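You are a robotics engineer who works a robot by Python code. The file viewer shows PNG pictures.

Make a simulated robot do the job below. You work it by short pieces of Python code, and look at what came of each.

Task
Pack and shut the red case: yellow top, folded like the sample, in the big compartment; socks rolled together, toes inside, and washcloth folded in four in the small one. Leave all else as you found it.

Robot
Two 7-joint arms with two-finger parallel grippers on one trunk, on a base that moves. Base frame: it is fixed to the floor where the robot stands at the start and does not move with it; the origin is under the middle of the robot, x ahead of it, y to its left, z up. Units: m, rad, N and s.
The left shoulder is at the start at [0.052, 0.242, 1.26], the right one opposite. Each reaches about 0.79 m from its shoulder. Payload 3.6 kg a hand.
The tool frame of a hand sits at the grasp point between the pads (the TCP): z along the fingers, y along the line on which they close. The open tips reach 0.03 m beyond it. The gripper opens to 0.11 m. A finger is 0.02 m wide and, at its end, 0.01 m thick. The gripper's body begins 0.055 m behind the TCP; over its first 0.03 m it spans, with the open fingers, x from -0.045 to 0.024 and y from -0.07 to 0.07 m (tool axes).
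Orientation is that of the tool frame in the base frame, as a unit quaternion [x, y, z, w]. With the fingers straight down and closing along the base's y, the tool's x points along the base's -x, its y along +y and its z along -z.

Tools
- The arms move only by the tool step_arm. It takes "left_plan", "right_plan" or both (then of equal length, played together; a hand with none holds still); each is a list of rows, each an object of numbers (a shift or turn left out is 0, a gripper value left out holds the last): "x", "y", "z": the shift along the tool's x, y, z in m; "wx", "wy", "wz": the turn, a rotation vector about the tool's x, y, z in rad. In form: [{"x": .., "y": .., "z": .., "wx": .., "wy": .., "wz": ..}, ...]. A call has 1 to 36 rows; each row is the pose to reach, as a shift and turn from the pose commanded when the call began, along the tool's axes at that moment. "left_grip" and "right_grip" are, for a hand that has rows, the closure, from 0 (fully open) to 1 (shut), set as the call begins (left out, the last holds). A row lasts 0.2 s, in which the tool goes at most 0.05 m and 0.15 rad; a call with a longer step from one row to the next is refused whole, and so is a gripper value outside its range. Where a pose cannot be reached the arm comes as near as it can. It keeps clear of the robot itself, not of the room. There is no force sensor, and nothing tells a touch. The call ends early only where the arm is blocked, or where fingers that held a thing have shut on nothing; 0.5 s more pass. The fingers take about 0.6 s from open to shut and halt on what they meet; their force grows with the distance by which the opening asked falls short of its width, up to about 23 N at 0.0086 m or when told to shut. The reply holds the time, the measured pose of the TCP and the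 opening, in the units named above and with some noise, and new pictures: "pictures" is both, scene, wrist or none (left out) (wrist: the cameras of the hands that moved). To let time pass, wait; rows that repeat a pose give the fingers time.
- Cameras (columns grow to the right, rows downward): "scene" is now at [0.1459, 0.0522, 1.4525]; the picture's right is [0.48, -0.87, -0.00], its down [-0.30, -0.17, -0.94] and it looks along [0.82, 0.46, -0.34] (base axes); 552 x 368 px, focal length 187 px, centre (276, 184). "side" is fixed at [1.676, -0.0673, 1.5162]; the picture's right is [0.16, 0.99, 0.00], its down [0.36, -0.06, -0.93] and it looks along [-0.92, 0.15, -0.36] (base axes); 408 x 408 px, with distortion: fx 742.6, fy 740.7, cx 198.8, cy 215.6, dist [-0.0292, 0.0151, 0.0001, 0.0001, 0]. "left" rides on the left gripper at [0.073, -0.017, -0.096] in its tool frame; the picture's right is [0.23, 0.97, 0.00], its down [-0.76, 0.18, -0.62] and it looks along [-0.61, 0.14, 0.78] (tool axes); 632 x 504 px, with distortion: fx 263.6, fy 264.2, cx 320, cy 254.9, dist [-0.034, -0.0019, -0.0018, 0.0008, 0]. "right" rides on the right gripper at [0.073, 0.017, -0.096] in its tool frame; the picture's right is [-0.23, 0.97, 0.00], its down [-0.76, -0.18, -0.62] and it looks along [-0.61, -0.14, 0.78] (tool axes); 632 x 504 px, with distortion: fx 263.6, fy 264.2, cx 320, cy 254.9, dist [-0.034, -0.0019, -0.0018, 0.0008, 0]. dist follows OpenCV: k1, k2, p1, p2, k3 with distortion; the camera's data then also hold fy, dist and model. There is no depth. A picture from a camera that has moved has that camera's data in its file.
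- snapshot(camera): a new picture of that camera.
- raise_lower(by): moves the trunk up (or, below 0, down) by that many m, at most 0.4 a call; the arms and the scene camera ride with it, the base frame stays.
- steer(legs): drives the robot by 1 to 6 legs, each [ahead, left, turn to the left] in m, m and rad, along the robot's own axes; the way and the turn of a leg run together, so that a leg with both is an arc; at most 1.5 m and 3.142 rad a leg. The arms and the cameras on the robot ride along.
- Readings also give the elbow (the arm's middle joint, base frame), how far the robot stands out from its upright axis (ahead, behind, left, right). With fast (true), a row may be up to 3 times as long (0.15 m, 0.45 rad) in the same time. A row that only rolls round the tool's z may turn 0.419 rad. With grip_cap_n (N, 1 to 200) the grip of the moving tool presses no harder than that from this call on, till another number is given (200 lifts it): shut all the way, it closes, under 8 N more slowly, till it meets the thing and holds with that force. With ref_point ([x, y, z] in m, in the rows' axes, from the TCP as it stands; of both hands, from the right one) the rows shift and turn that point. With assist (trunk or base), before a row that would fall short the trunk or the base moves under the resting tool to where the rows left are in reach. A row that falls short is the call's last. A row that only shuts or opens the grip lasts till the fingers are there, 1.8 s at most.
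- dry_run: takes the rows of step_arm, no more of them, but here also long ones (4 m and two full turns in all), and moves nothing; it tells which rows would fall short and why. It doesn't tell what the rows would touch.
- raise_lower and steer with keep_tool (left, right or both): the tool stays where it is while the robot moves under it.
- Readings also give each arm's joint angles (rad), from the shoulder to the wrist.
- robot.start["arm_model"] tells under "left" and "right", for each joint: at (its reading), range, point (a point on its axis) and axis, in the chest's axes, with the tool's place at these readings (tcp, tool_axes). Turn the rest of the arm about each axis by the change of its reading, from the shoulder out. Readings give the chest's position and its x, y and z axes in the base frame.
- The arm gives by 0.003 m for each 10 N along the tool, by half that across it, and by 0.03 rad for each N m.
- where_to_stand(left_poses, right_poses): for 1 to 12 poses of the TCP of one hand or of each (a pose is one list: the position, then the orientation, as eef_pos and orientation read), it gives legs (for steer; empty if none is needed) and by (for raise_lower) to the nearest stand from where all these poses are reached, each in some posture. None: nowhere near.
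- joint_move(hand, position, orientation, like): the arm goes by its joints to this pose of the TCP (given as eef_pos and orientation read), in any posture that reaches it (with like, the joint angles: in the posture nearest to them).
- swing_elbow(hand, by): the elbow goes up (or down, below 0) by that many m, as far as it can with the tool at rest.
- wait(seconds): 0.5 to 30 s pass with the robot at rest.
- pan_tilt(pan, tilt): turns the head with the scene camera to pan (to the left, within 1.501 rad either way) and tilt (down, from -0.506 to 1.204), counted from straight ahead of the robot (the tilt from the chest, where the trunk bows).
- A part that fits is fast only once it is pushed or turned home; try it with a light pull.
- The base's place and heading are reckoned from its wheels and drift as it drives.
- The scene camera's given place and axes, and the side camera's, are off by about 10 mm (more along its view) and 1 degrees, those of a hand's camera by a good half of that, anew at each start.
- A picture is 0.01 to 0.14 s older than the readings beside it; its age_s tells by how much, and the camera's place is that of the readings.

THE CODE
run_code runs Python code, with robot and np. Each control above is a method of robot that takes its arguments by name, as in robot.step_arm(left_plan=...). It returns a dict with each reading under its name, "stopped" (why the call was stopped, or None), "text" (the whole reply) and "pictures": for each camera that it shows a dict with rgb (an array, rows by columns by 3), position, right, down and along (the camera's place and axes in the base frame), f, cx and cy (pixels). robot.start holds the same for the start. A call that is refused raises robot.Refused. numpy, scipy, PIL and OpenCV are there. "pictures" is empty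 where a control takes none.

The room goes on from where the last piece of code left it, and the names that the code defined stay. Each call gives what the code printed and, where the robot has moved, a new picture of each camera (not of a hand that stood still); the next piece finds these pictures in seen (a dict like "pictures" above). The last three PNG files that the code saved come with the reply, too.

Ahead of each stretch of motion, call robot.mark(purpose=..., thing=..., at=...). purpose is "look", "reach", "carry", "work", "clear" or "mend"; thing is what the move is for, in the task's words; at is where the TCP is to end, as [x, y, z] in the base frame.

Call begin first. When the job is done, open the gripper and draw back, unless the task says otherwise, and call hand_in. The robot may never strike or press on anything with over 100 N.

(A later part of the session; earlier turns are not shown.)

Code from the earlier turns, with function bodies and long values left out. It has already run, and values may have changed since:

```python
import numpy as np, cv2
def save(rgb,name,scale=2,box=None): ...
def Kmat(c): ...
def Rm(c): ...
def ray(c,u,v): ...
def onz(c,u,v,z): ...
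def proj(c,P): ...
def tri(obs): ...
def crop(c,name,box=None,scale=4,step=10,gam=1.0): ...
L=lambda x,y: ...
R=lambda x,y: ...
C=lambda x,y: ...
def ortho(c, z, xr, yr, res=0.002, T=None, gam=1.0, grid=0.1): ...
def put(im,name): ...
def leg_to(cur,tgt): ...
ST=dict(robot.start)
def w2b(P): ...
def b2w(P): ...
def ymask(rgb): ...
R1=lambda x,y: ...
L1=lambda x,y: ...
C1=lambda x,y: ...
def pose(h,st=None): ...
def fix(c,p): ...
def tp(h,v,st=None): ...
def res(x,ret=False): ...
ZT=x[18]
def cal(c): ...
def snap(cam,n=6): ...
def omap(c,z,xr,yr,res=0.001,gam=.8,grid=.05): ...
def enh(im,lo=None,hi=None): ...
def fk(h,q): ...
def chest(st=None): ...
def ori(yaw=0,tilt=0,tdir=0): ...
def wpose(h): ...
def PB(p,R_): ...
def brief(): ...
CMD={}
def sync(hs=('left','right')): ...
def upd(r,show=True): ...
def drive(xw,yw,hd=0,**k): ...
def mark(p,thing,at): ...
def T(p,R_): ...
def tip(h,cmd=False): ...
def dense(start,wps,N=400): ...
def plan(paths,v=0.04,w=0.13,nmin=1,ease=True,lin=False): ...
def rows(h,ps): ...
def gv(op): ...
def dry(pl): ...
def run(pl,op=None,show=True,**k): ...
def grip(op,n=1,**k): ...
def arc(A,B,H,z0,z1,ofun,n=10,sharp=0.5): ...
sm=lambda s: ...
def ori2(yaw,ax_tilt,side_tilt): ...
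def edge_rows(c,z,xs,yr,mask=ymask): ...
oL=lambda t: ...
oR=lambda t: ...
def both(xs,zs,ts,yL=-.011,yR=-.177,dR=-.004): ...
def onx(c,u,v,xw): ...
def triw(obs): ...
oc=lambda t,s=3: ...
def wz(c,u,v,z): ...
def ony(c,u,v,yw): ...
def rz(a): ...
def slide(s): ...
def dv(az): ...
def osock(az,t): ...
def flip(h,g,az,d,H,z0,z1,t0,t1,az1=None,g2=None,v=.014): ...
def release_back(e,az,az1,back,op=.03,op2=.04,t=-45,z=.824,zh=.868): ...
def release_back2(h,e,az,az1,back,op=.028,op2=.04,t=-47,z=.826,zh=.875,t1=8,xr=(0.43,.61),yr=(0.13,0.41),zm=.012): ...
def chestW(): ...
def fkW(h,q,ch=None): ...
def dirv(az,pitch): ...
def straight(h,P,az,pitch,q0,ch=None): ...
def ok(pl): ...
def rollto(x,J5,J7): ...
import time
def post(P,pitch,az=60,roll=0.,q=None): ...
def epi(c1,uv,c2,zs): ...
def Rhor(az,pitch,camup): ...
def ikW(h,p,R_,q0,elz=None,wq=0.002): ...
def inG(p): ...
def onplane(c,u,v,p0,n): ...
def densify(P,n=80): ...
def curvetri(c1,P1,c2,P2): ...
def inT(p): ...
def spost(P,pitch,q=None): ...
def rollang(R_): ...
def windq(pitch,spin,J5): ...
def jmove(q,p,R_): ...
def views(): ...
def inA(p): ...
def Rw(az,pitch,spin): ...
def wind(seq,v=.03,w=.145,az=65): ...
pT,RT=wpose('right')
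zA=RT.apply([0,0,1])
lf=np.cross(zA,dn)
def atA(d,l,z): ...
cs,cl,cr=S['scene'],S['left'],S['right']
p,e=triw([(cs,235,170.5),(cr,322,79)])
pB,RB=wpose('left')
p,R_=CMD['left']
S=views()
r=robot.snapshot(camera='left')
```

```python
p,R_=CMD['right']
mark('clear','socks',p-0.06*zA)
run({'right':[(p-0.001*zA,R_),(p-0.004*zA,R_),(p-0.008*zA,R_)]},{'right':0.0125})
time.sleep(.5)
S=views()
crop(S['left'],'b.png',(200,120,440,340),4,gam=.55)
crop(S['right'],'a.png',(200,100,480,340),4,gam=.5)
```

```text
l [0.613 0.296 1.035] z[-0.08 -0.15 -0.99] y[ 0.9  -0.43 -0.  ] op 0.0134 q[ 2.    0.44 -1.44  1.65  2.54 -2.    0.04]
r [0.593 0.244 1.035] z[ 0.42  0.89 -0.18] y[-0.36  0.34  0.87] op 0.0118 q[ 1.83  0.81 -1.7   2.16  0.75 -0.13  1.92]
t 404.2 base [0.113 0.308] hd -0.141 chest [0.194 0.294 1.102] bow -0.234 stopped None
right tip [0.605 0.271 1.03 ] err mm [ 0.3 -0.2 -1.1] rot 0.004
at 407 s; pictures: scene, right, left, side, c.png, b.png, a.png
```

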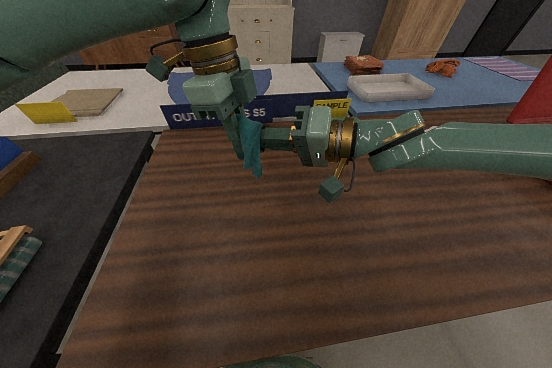

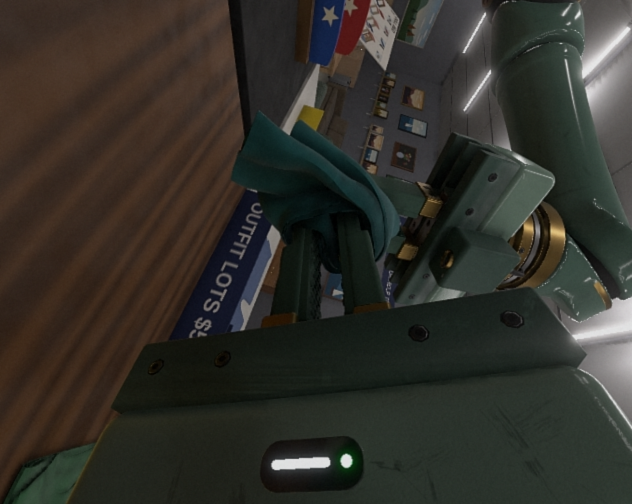

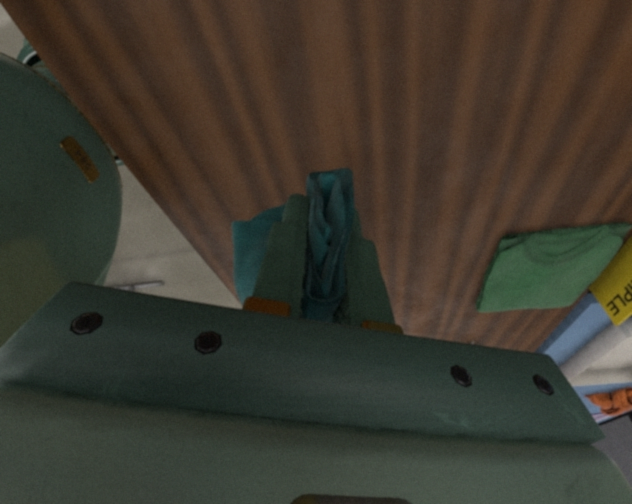

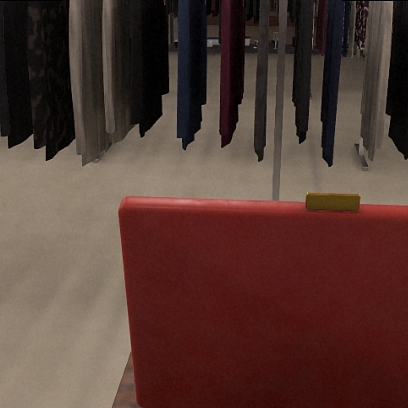

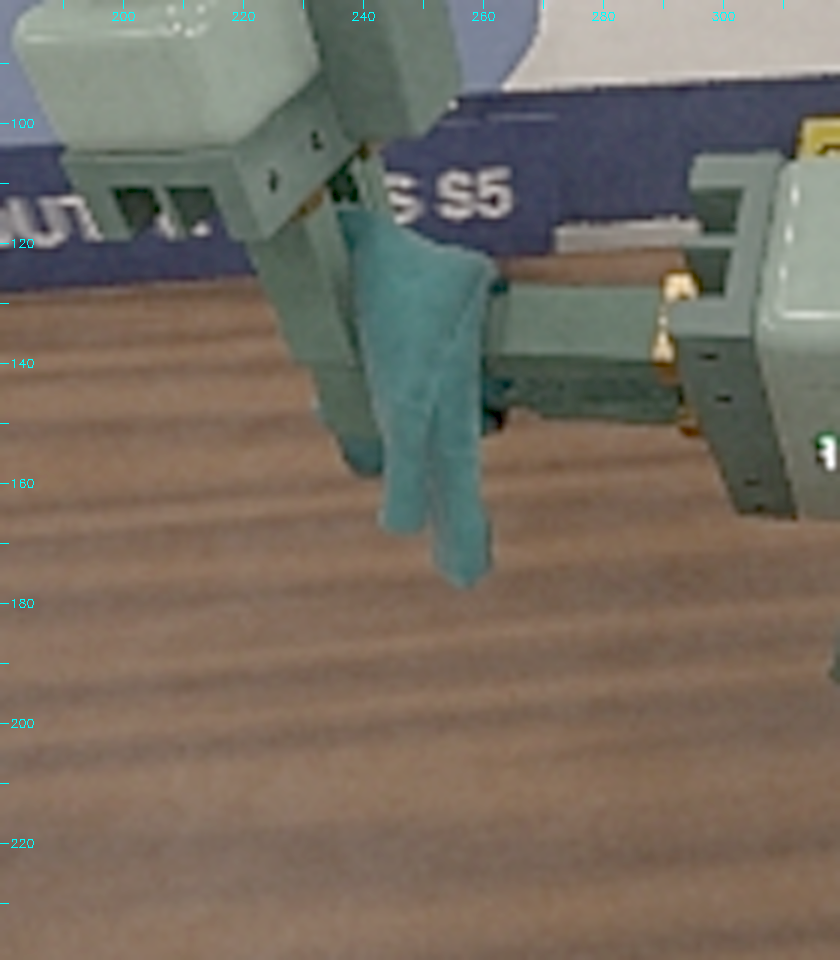

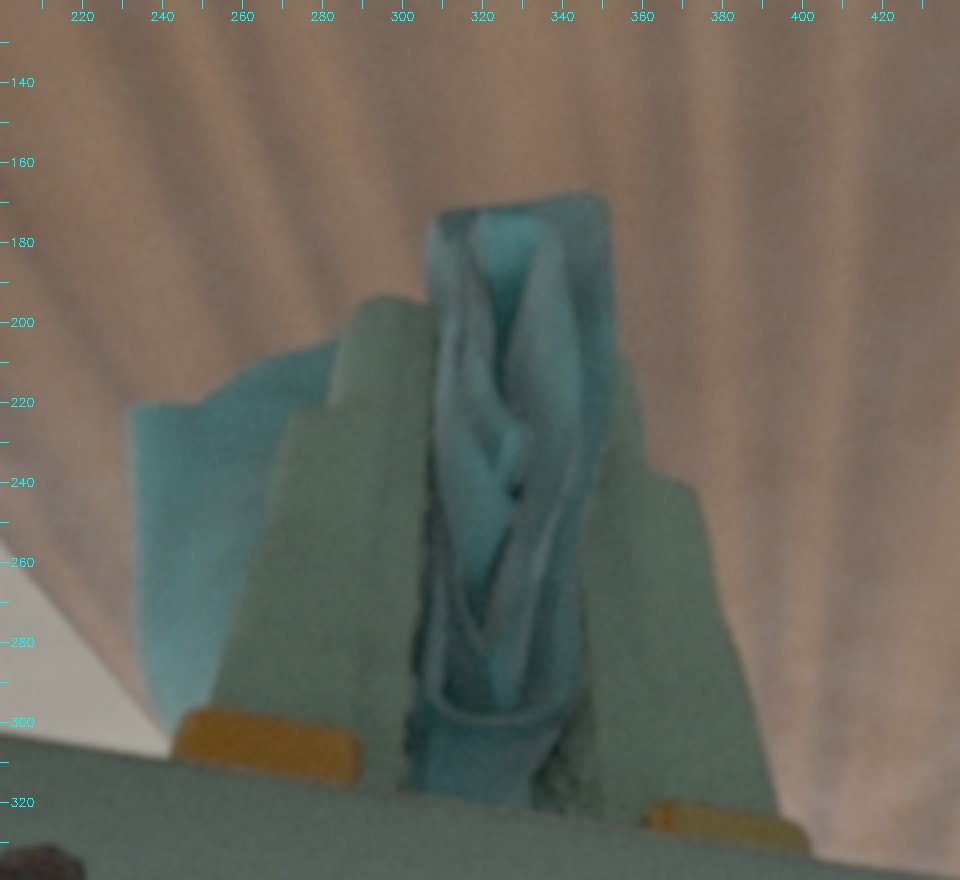

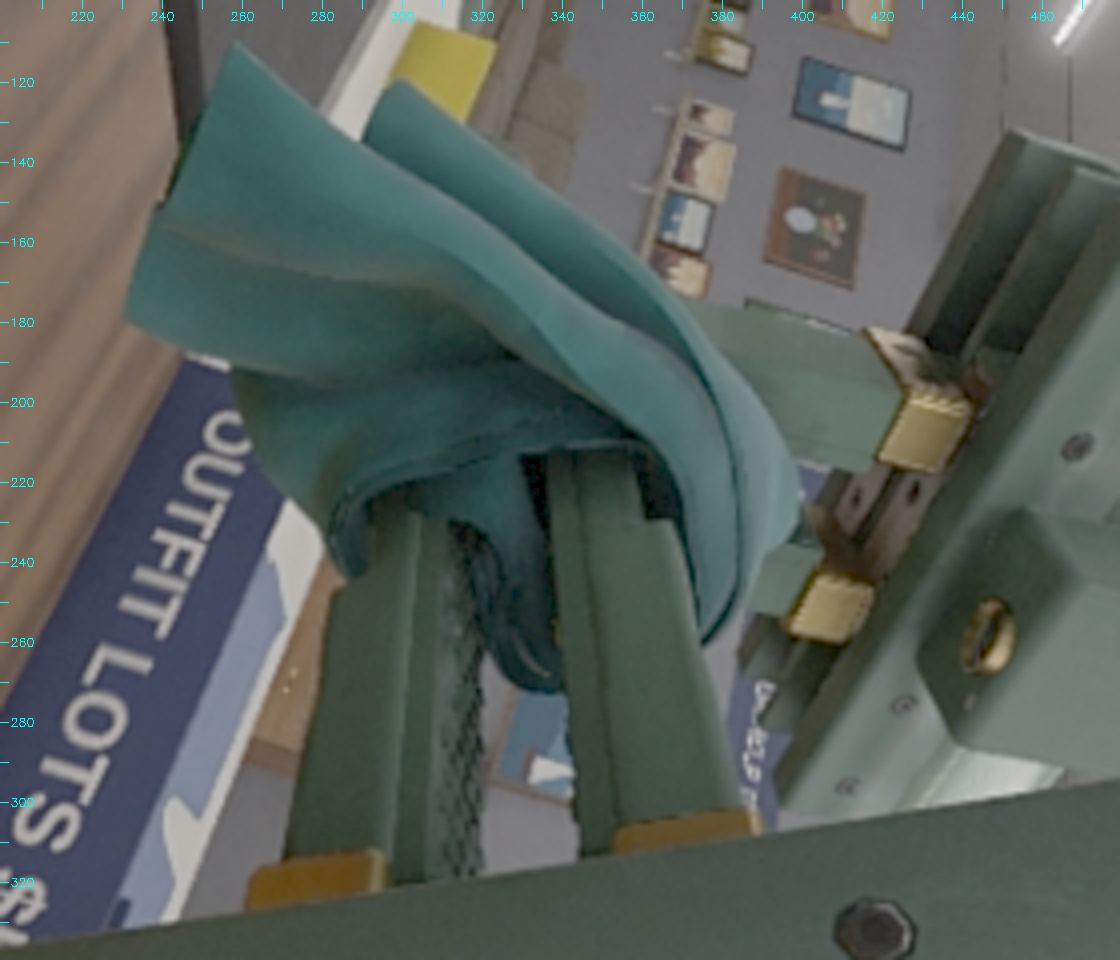

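```python
p,R_=CMD['right']
run({'right':[(p-s*zA,R_) for s in (0.005,0.011,0.018,0.026,0.036,0.048)]})
time.sleep(.5)
S=views()
crop(S['left'],'b.png',(200,120,440,340),4,gam=.55)
crop(S['right'],'a.png',(200,60,480,300),4,gam=.5)
```

```text
l [0.614 0.296 1.035] z[-0.07 -0.15 -0.99] y[ 0.91 -0.42 -0.  ] op 0.0126 q[ 2.    0.44 -1.44  1.65  2.53 -2.    0.04]
r [0.573 0.202 1.044] z[ 0.42  0.89 -0.17] y[-0.36  0.34  0.87] op 0.0128 q[ 2.    0.96 -1.87  2.24  0.77  0.    1.87]
t 409.0 base [0.113 0.308] hd -0.141 chest [0.194 0.294 1.102] bow -0.234 stopped None
right tip [0.585 0.229 1.038] err mm [ 0.1  0.6 -0.5] rot 0.001
at 412 s; pictures: scene, right, side, c.png, b.png, a.png
```

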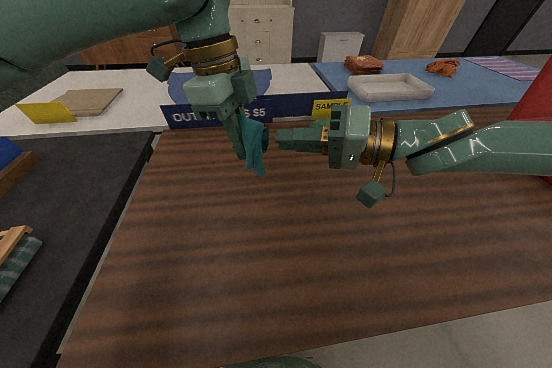

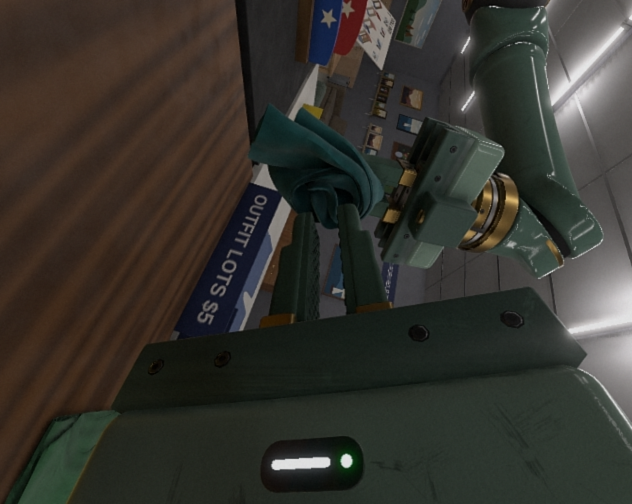

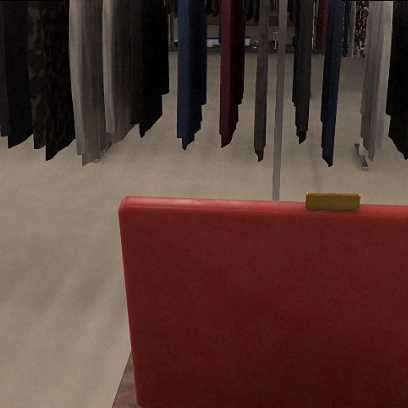

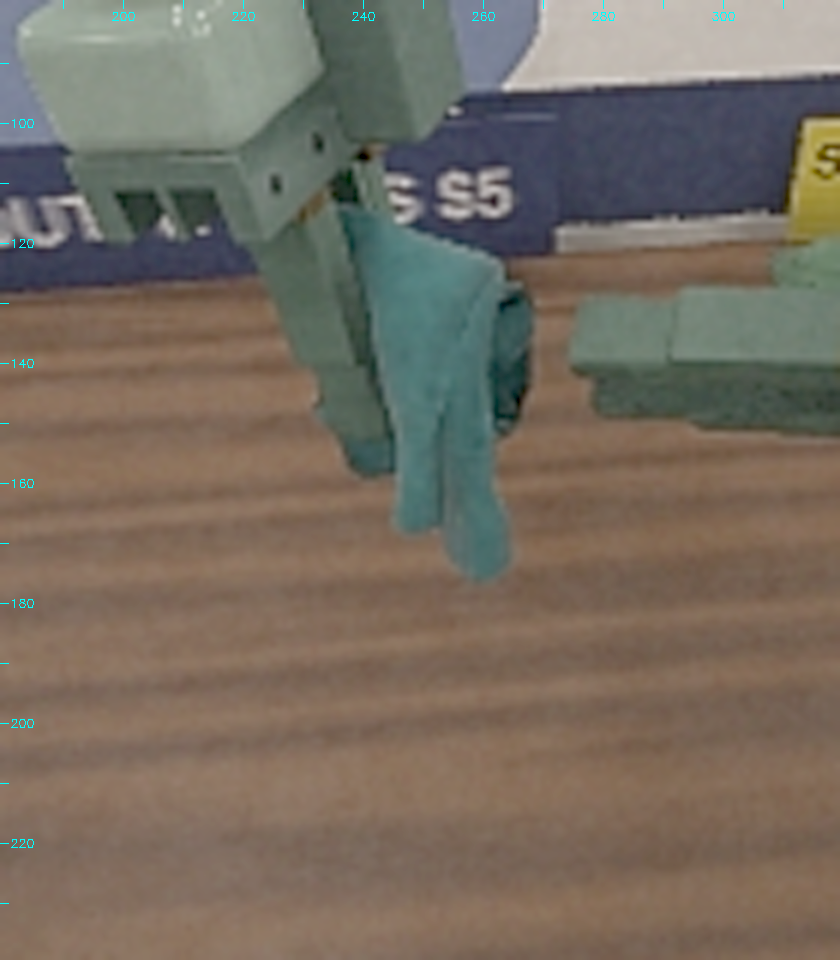

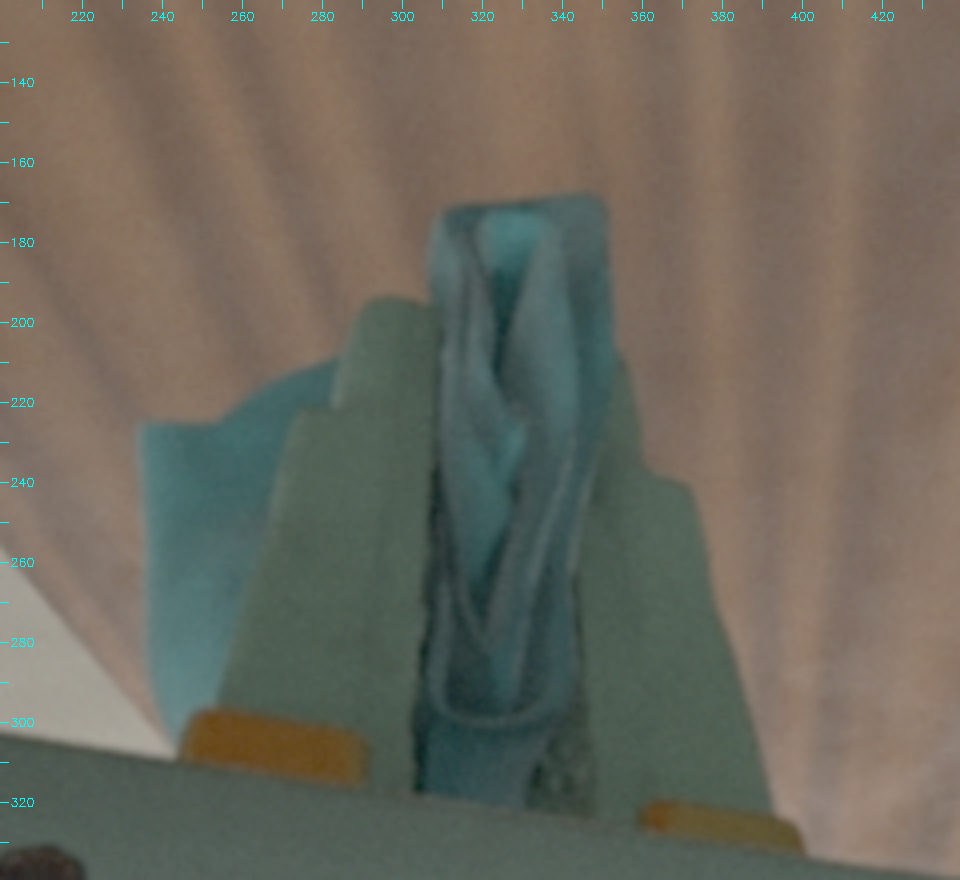

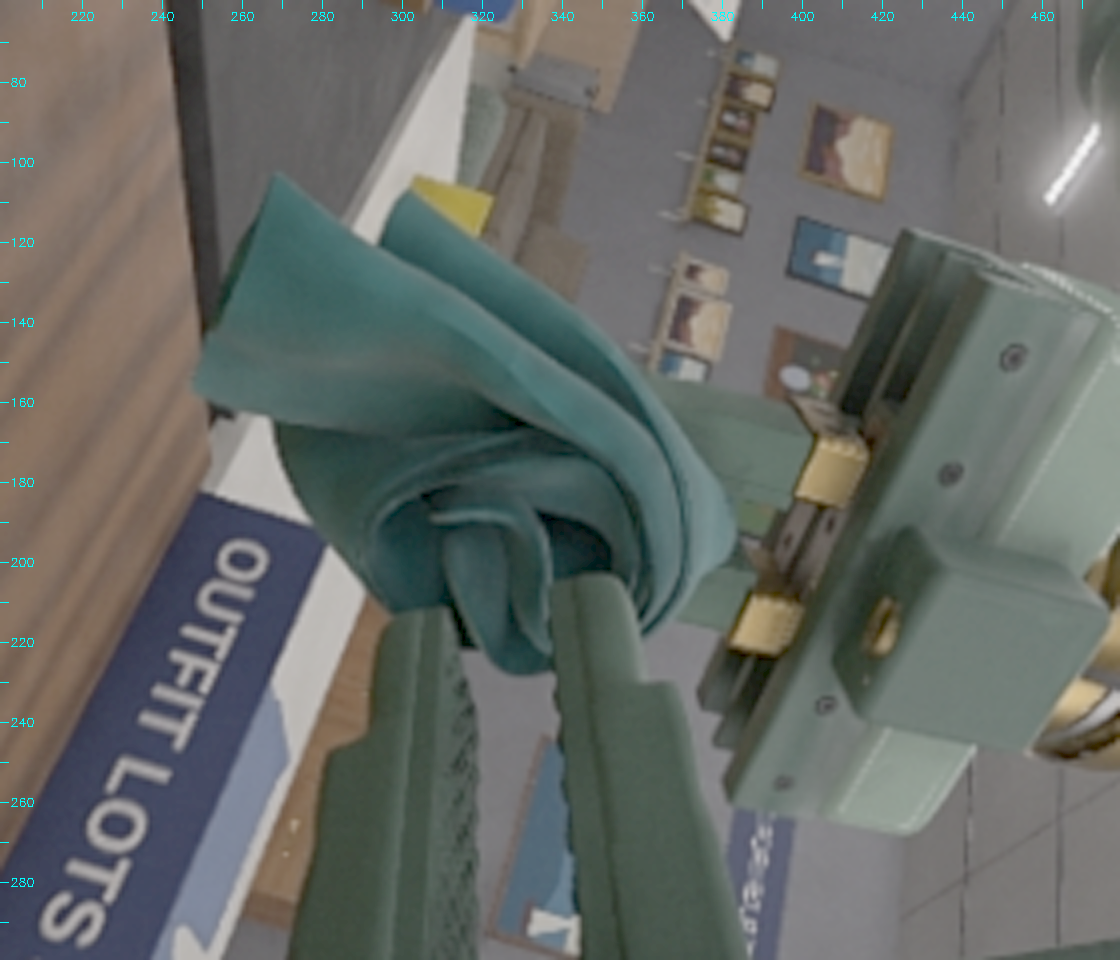

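```python
tg_,Rt=T([0.50,-0.06,0.99],ori(-70))
q1,e1,e2,el=ikW('right',tg_,Rt,[1.84,1.19,-1.44,2.03,-2.21,2.12,-1.9],1.13); print(q1,e1,e2,el)
q0=np.array(ST['right_joint angles'])
for s in np.linspace(0,1,9):
    p,R_,pts=fkW('right',q0+(q1-q0)*s); print(round(s,2),p+R_.apply([0,0,.03]),'cam',p+R_.apply([.073,.017,-.096]))
```

```text
[ 1.988  1.161 -1.4    2.07  -2.188  2.31  -1.959] 5.245756270135361e-08 3.4048088041386337e-07 [ 0.288 -0.24   1.13 ]
0.0 [0.584 0.229 1.039] cam [0.465 0.144 1.042]
0.12 [0.554 0.236 1.089] cam [0.482 0.124 1.029]
0.25 [0.509 0.233 1.106] cam [0.516 0.106 1.034]
0.38 [0.47  0.217 1.091] cam [0.546 0.096 1.06 ]
0.5 [0.448 0.185 1.055] cam [0.554 0.091 1.093]
0.62 [0.449 0.135 1.015] cam [0.544 0.086 1.116]
0.75 [0.466 0.073 0.988] cam [0.524 0.073 1.122]
0.88 [0.486 0.005 0.98 ] cam [0.506 0.048 1.119]
1.0 [ 0.5  -0.06  0.99] cam [0.491 0.014 1.116]
at 412 s; pictures: none, as the robot has not moved
```

```python
p,R_=CMD['right']
mark('clear','socks',tg_)
run(plan({'right':[(p-0.06*zA+[0.01,-0.01,-0.01],R_)]},v=.04),show=False)
jmove(q1,tg_,Rt)
print(ST['stands out'])
```

```text
l [0.614 0.296 1.035] z[-0.07 -0.15 -0.99] y[ 0.91 -0.42 -0.  ] op 0.0126 q[ 2.01  0.44 -1.44  1.65  2.53 -1.99  0.04]
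r [ 0.501 -0.06   1.021] z[-0. -0. -1.] y[ 0.94  0.34 -0.  ] op 0.0128 q[ 2.04  1.16 -1.45  2.07 -2.16  2.29 -1.94]
t 417.1 base [0.113 0.308] hd -0.141 chest [0.195 0.294 1.102] bow -0.235 stopped None
 [1.396, -6.283]
[0.56, 0.29, 0.41, 0.58]
at 417 s; pictures: scene, right, side
```

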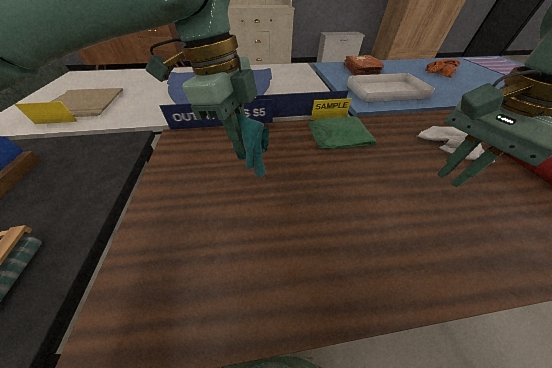

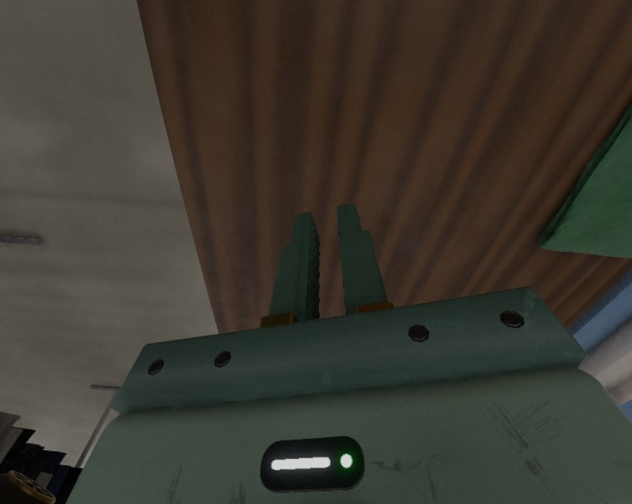

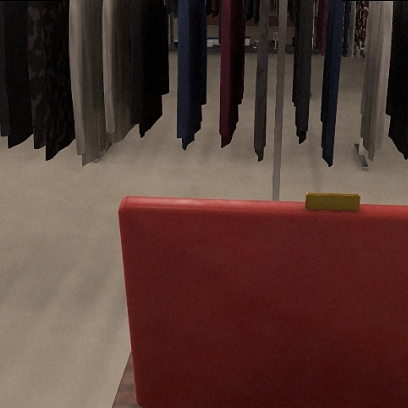

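```python
cr=snap('right',4); cd=snap('side',3)
crop(cr,'a.png',(0,180,260,504),3,gam=.5,step=20)
for uv in [(42,239),(3,236),(91,386),(115,388)]: print(uv,wz(cr,*uv,0.02))
print('side',[wz(cd,*uv,0.02) for uv in [(365,168),(358,146),(100,160)]], b2w(np.array(cd['position'])))
```

```text
(42, 239) [-0.914 -0.909  0.02 ]
(3, 236) [-1.139 -0.912  0.02 ]
(91, 386) [-1.455 -2.704  0.02 ]
(115, 388) [-1.22  -2.702  0.02 ]
side [array([-3.152, -0.298,  0.02 ]), array([-3.694, -0.289,  0.02 ]), array([-3.163, -2.102,  0.02 ])] [ 1.669 -0.953  1.516]
at 417 s; pictures: a.png
```

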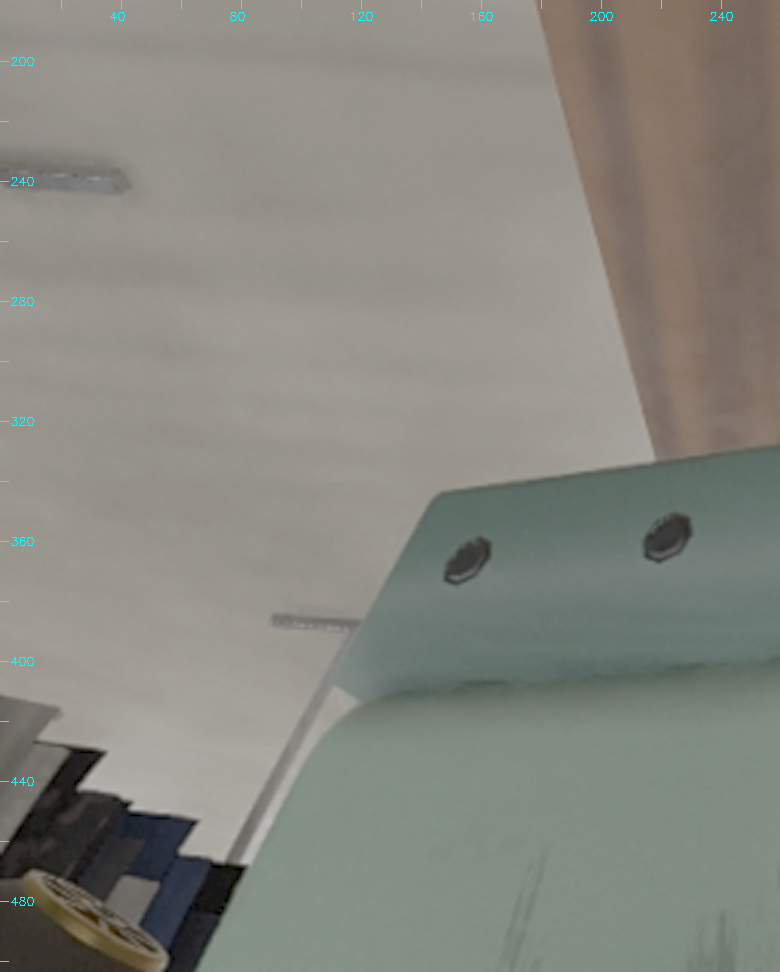

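```python
mark('carry','socks',[0.70,-1.035,0.85])
r=drive(0.06,-0.45,-0.17); brief()
cs=snap('scene',6); cl=snap('left',4); cr=snap('right',4)
put(omap(cs,ZT+.008,(0.6,1.02),(-0.68,-0.28),0.0005,gam=1.0,grid=.05),'a.png')
crop(cs,'b.png',(170,80,400,200),5,gam=1)
crop(cl,'c.png',(200,120,632,400),2,gam=.7,step=20)
```

```text
l [ 0.569 -0.466  1.034] z[-0.08 -0.15 -0.99] y[ 0.9  -0.43 -0.  ] op 0.0126 q[ 2.01  0.44 -1.44  1.65  2.53 -1.99  0.04]
r [ 0.454 -0.822  1.02 ] z[-0.  0. -1.] y[ 0.94  0.33 -0.  ] op 0.0128 q[ 2.04  1.16 -1.45  2.07 -2.16  2.29 -1.94]
t 421.6 base [ 0.07  -0.449] hd -0.145 chest [ 0.15  -0.466  1.102] bow -0.235 stopped None
l [ 0.569 -0.466  1.034] z[-0.08 -0.15 -0.99] y[ 0.9  -0.43 -0.  ] op 0.0126 q[ 2.01  0.44 -1.44  1.65  2.53 -1.99  0.04]
r [ 0.454 -0.822  1.02 ] z[-0.  0. -1.] y[ 0.94  0.33 -0.  ] op 0.0128 q[ 2.04  1.16 -1.45  2.07 -2.16  2.29 -1.94]
t 421.6 base [ 0.07  -0.449] hd -0.145 chest [ 0.15  -0.466  1.102] bow -0.235 stopped None
at 425 s; pictures: scene, right, left, side, a.png, b.png, c.png
```

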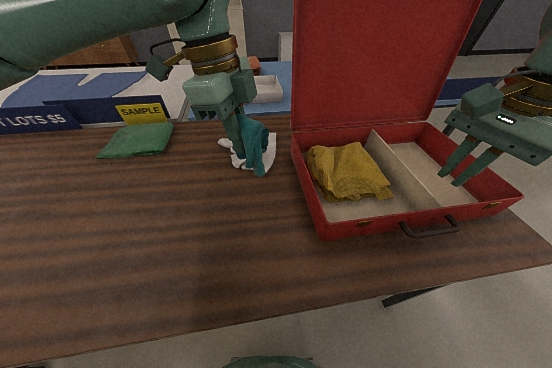

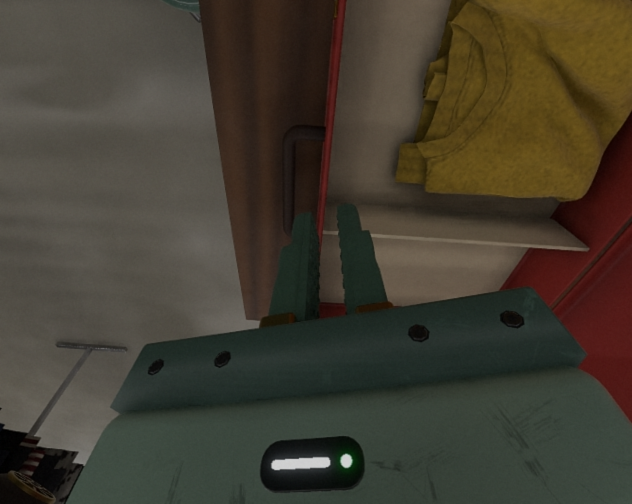

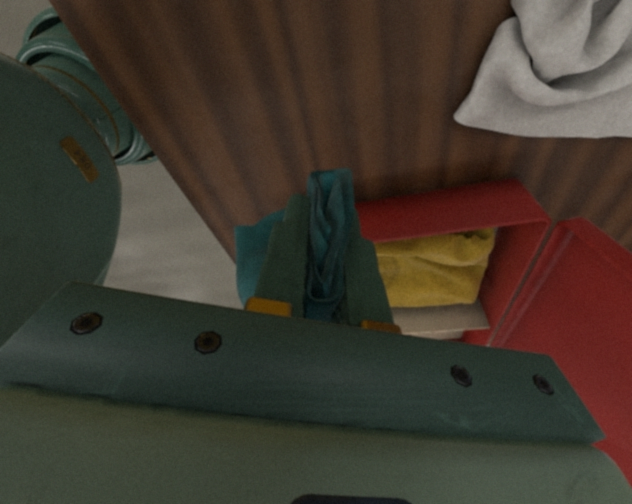

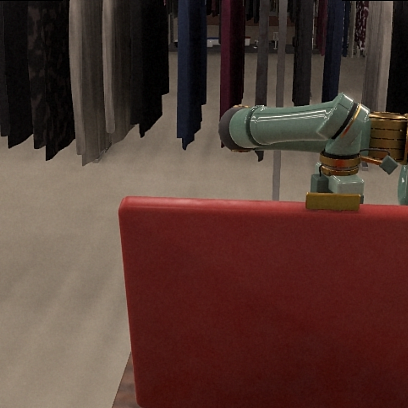

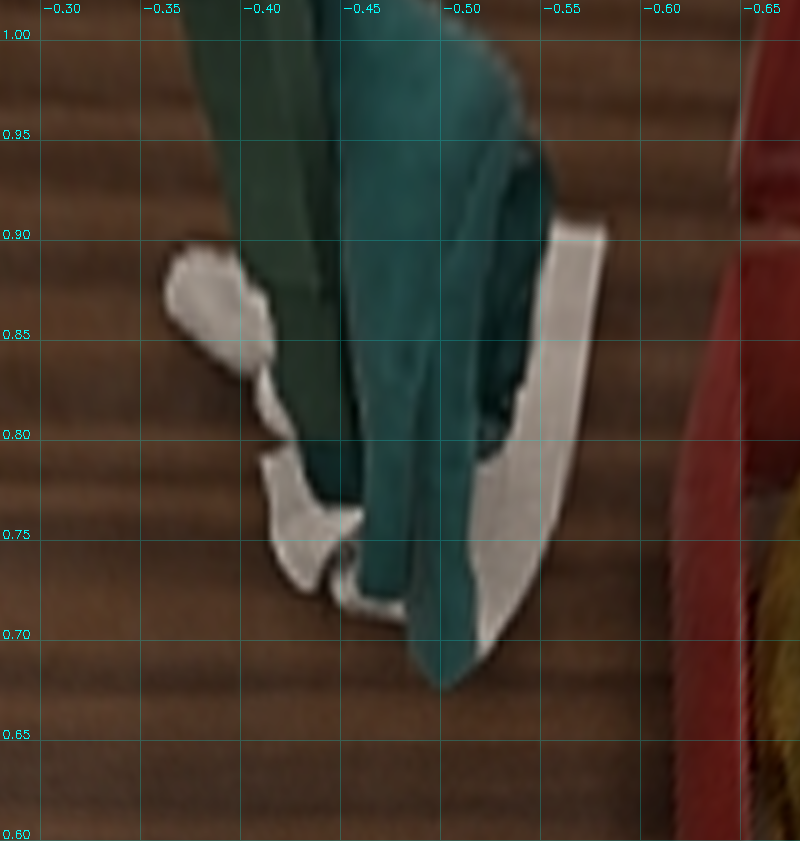

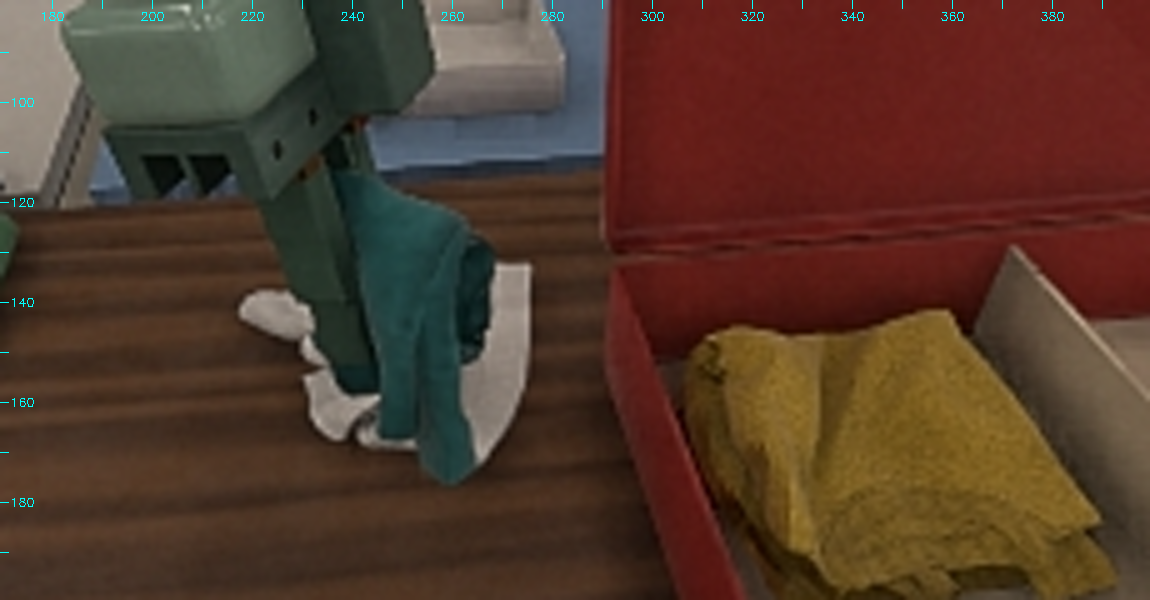

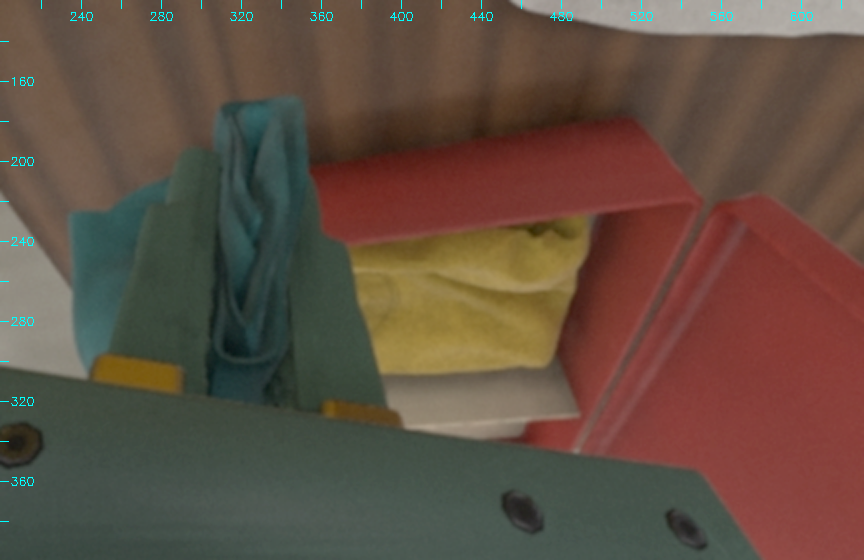

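```python
print('leg foot',wz(cs,384,304,0.0))
r=drive(0.05,-0.80,-0.47)
cs=snap('scene',6); cl=snap('left',4); cr=snap('right',4)
put(omap(cs,0.875,(0.38,.88),(-1.2,-0.58),0.0007,gam=.8,grid=.05),'a.png')
put(omap(cl,0.875,(0.38,.88),(-1.2,-0.58),0.0007,gam=.7,grid=.05),'b.png')
```

```text
leg foot [ 0.377 -1.126  0.   ]
l [ 0.513 -0.983  1.035] z[-0.12 -0.12 -0.99] y[ 0.71 -0.71 -0.  ] op 0.0126 q[ 2.01  0.44 -1.44  1.65  2.53 -1.99  0.04]
r [ 0.285 -1.28   1.021] z[-0.  0. -1.] y[ 1. -0. -0.] op 0.0128 q[ 2.04  1.16 -1.45  2.07 -2.16  2.29 -1.94]
t 428.7 base [ 0.042 -0.804] hd -0.485 chest [ 0.118 -0.843  1.102] bow -0.235 stopped None
at 431 s; pictures: scene, right, left, side, a.png, b.png
```

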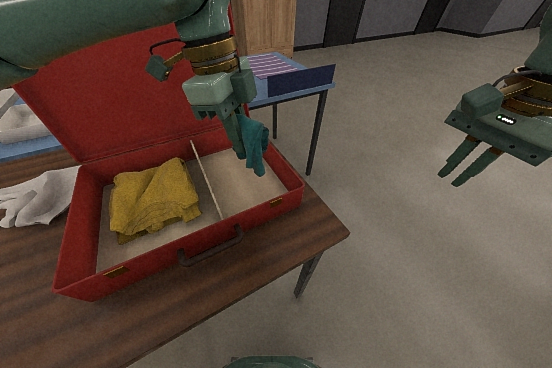

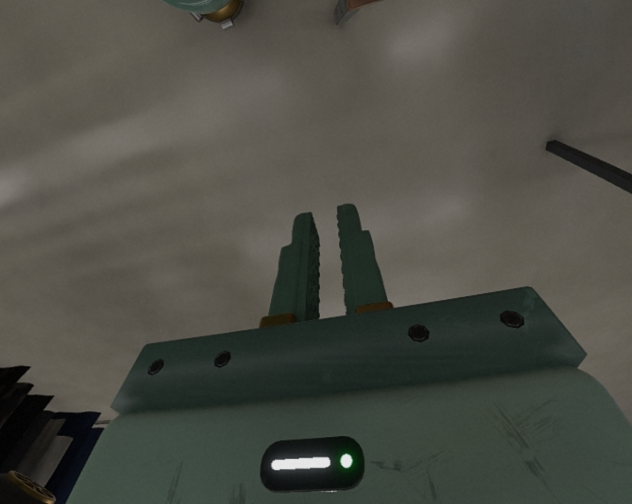

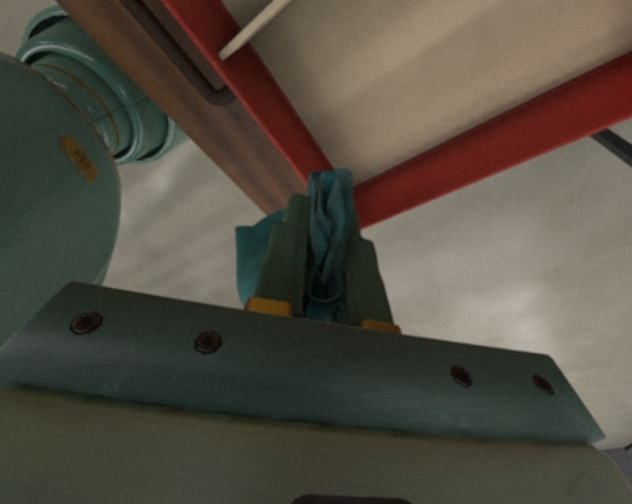

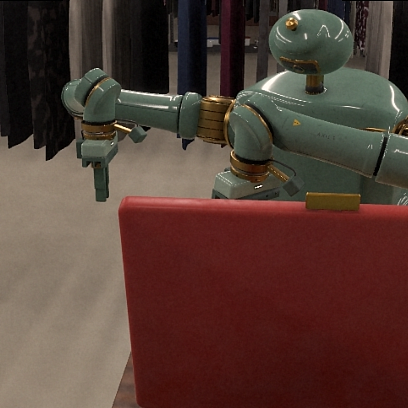

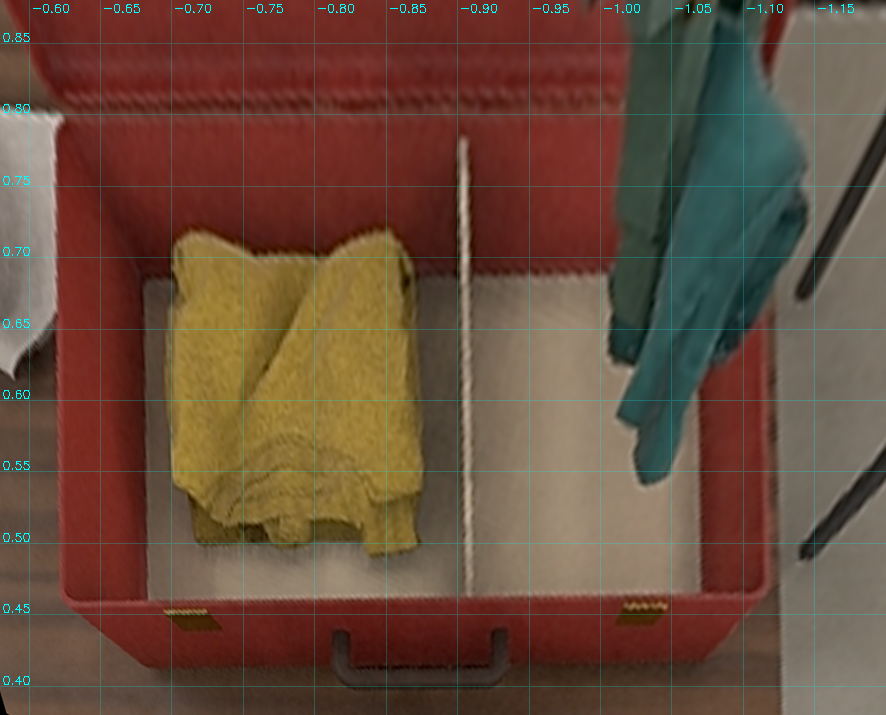

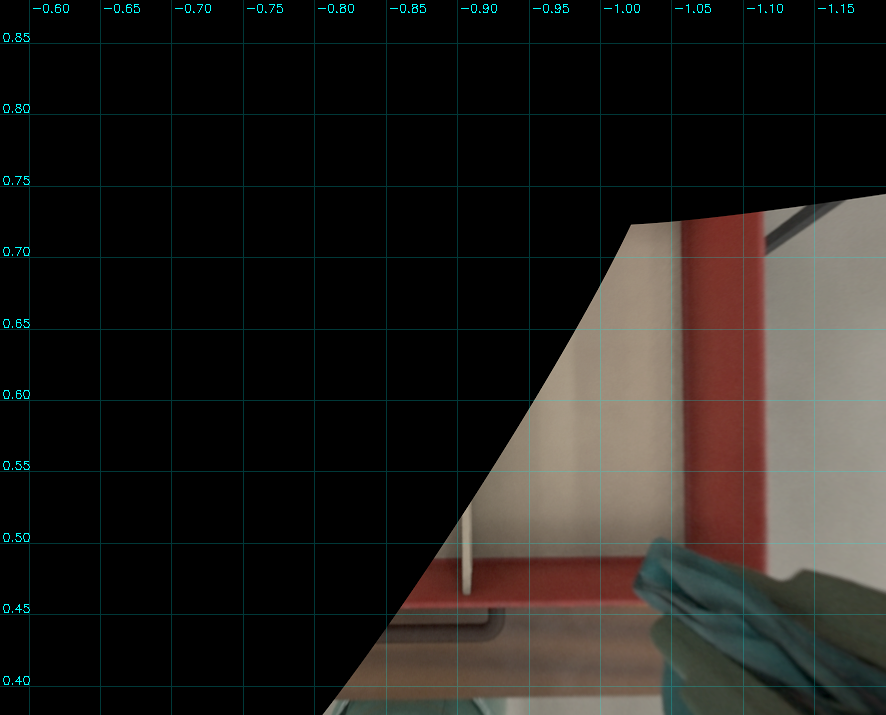

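```python
crop(cl,'a.png',(150,0,632,260),2,gam=.6,step=20)
crop(cs,'b.png',(170,120,330,260),7,gam=.7)
print('divider front top',triw([(cs,222.5,219.5),(cl,222,55)]))
print(b2w(np.array(cl['position'])),b2w(np.array(cs['position'])))
for uv in [(480,172),(560,138)]: print('rim',wz(cl,*uv,0.875),wz(cl,*uv,0.89))
for uv in [(420,160),(560,91)]: print('floor edge',wz(cl,*uv,0.805),wz(cl,*uv,0.80))
print('back floor edge',wz(cs,215,152,0.805),'back rim',wz(cs,200,133,0.875))
```

```text
divider front top (array([ 0.465, -0.907,  0.871]), [array([-0.6,  0.2]), array([1.1, 1.6])])
[ 0.564 -0.909  1.116] [ 0.226 -0.9    1.239]
rim [ 0.612 -1.106  0.875] [ 0.609 -1.094  0.89 ]
rim [ 0.679 -1.106  0.875] [ 0.671 -1.094  0.89 ]
floor edge [ 0.567 -1.109  0.805] [ 0.567 -1.112  0.8  ]
floor edge [ 0.713 -1.105  0.805] [ 0.715 -1.109  0.8  ]
back floor edge [ 0.782 -0.965  0.805] back rim [ 0.806 -0.939  0.875]
at 431 s; pictures: a.png, b.png
```

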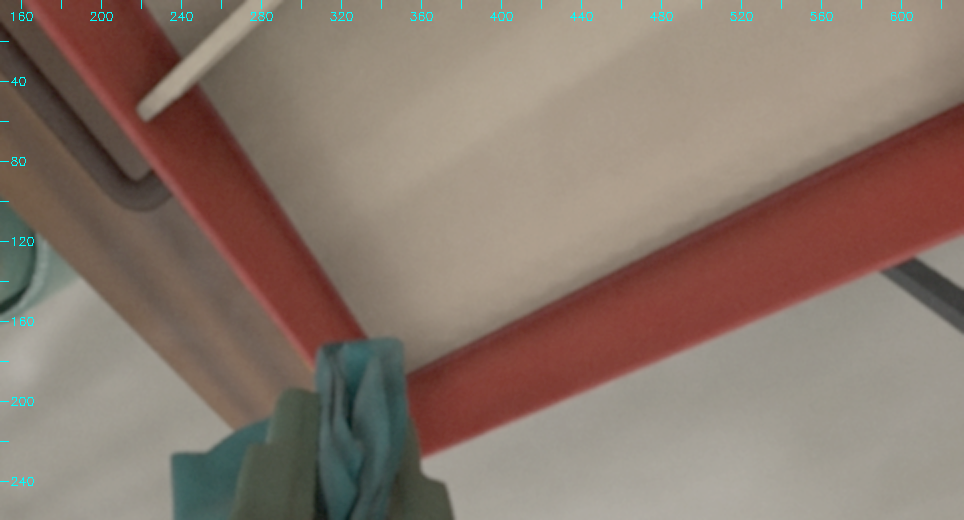

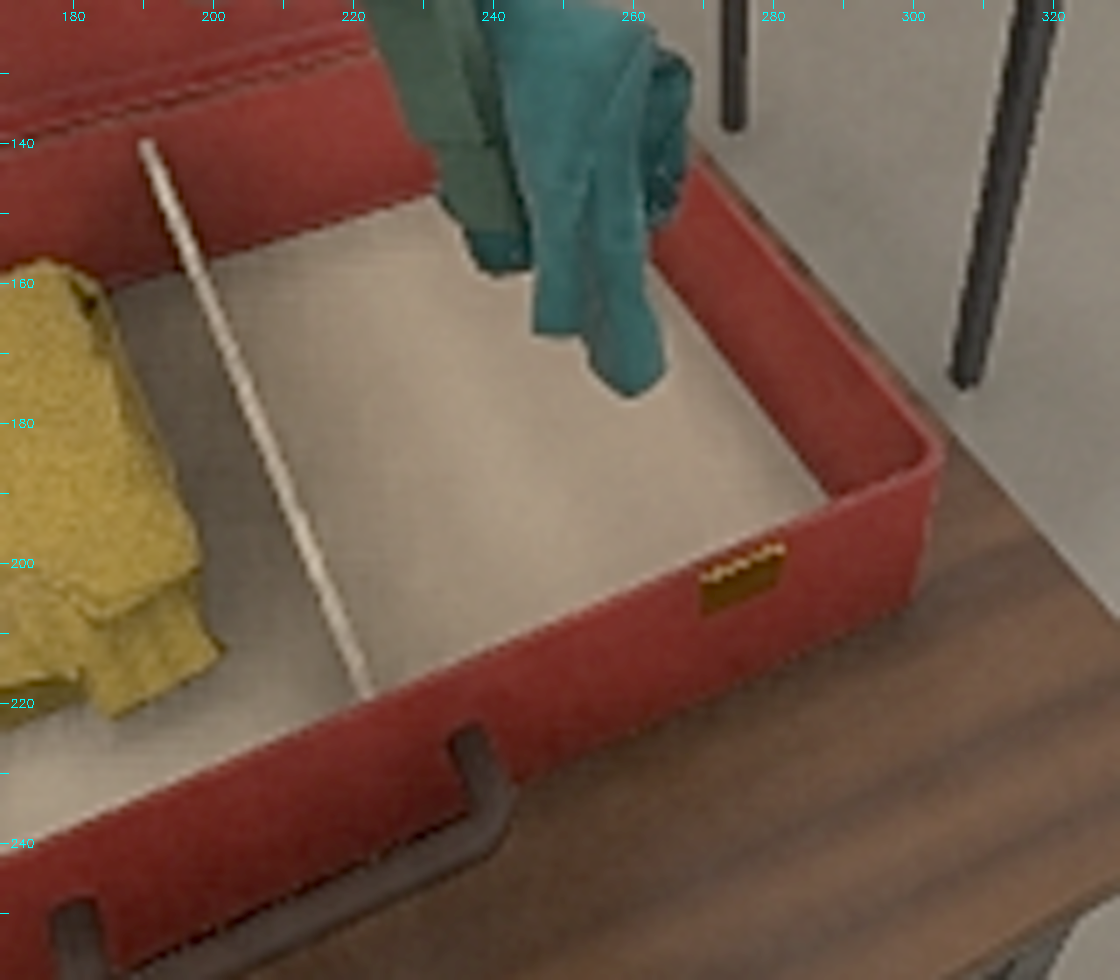

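```python
yB=-1.02
wp1=[T([0.62,-1.012,0.975],ori(-108,22,0)),T([0.725,yB,0.915],ori(-91,40,0)),T([0.738,yB,0.872],ori(-90,42,0))]
wp2=[T([0.733,yB,0.852],ori(-90,42,0)),T([0.715,yB,0.826],ori(-90,42,0))]
pl=plan({'left':wp1+wp2},v=.03)
r=robot.dry_run(left_plan=rows('left',pl['left'])); print(r['text'][:300])
if 'every row' in r['text']:
    mark('carry','socks',wp2[-1][0])
    run(plan({'left':wp1},v=.028))
    S={k:snap(k,4) for k in('left','scene')}
    crop(S['left'],'b.png',(180,60,480,340),3,gam=.55)
    crop(S['scene'],'c.png',(160,90,320,230),7,gam=.6)
```

```text
every row is in reach
l [ 0.717 -1.02   0.894] z[ 0.67  0.   -0.75] y[ 0.75 -0.01  0.67] op 0.0124 q[ 1.82  0.25 -1.79  1.28  1.39 -1.65  0.58]
r [ 0.285 -1.28   1.021] z[-0.  0. -1.] y[ 1. -0. -0.] op 0.0128 q[ 2.04  1.16 -1.45  2.07 -2.16  2.29 -1.94]
t 434.0 base [ 0.042 -0.804] hd -0.485 chest [ 0.118 -0.843  1.102] bow -0.235 stopped None
left tip [ 0.737 -1.02   0.871] err mm [-0.5  0.4 -0.8] rot 0.009
at 435 s; pictures: scene, left, side, b.png, c.png
```

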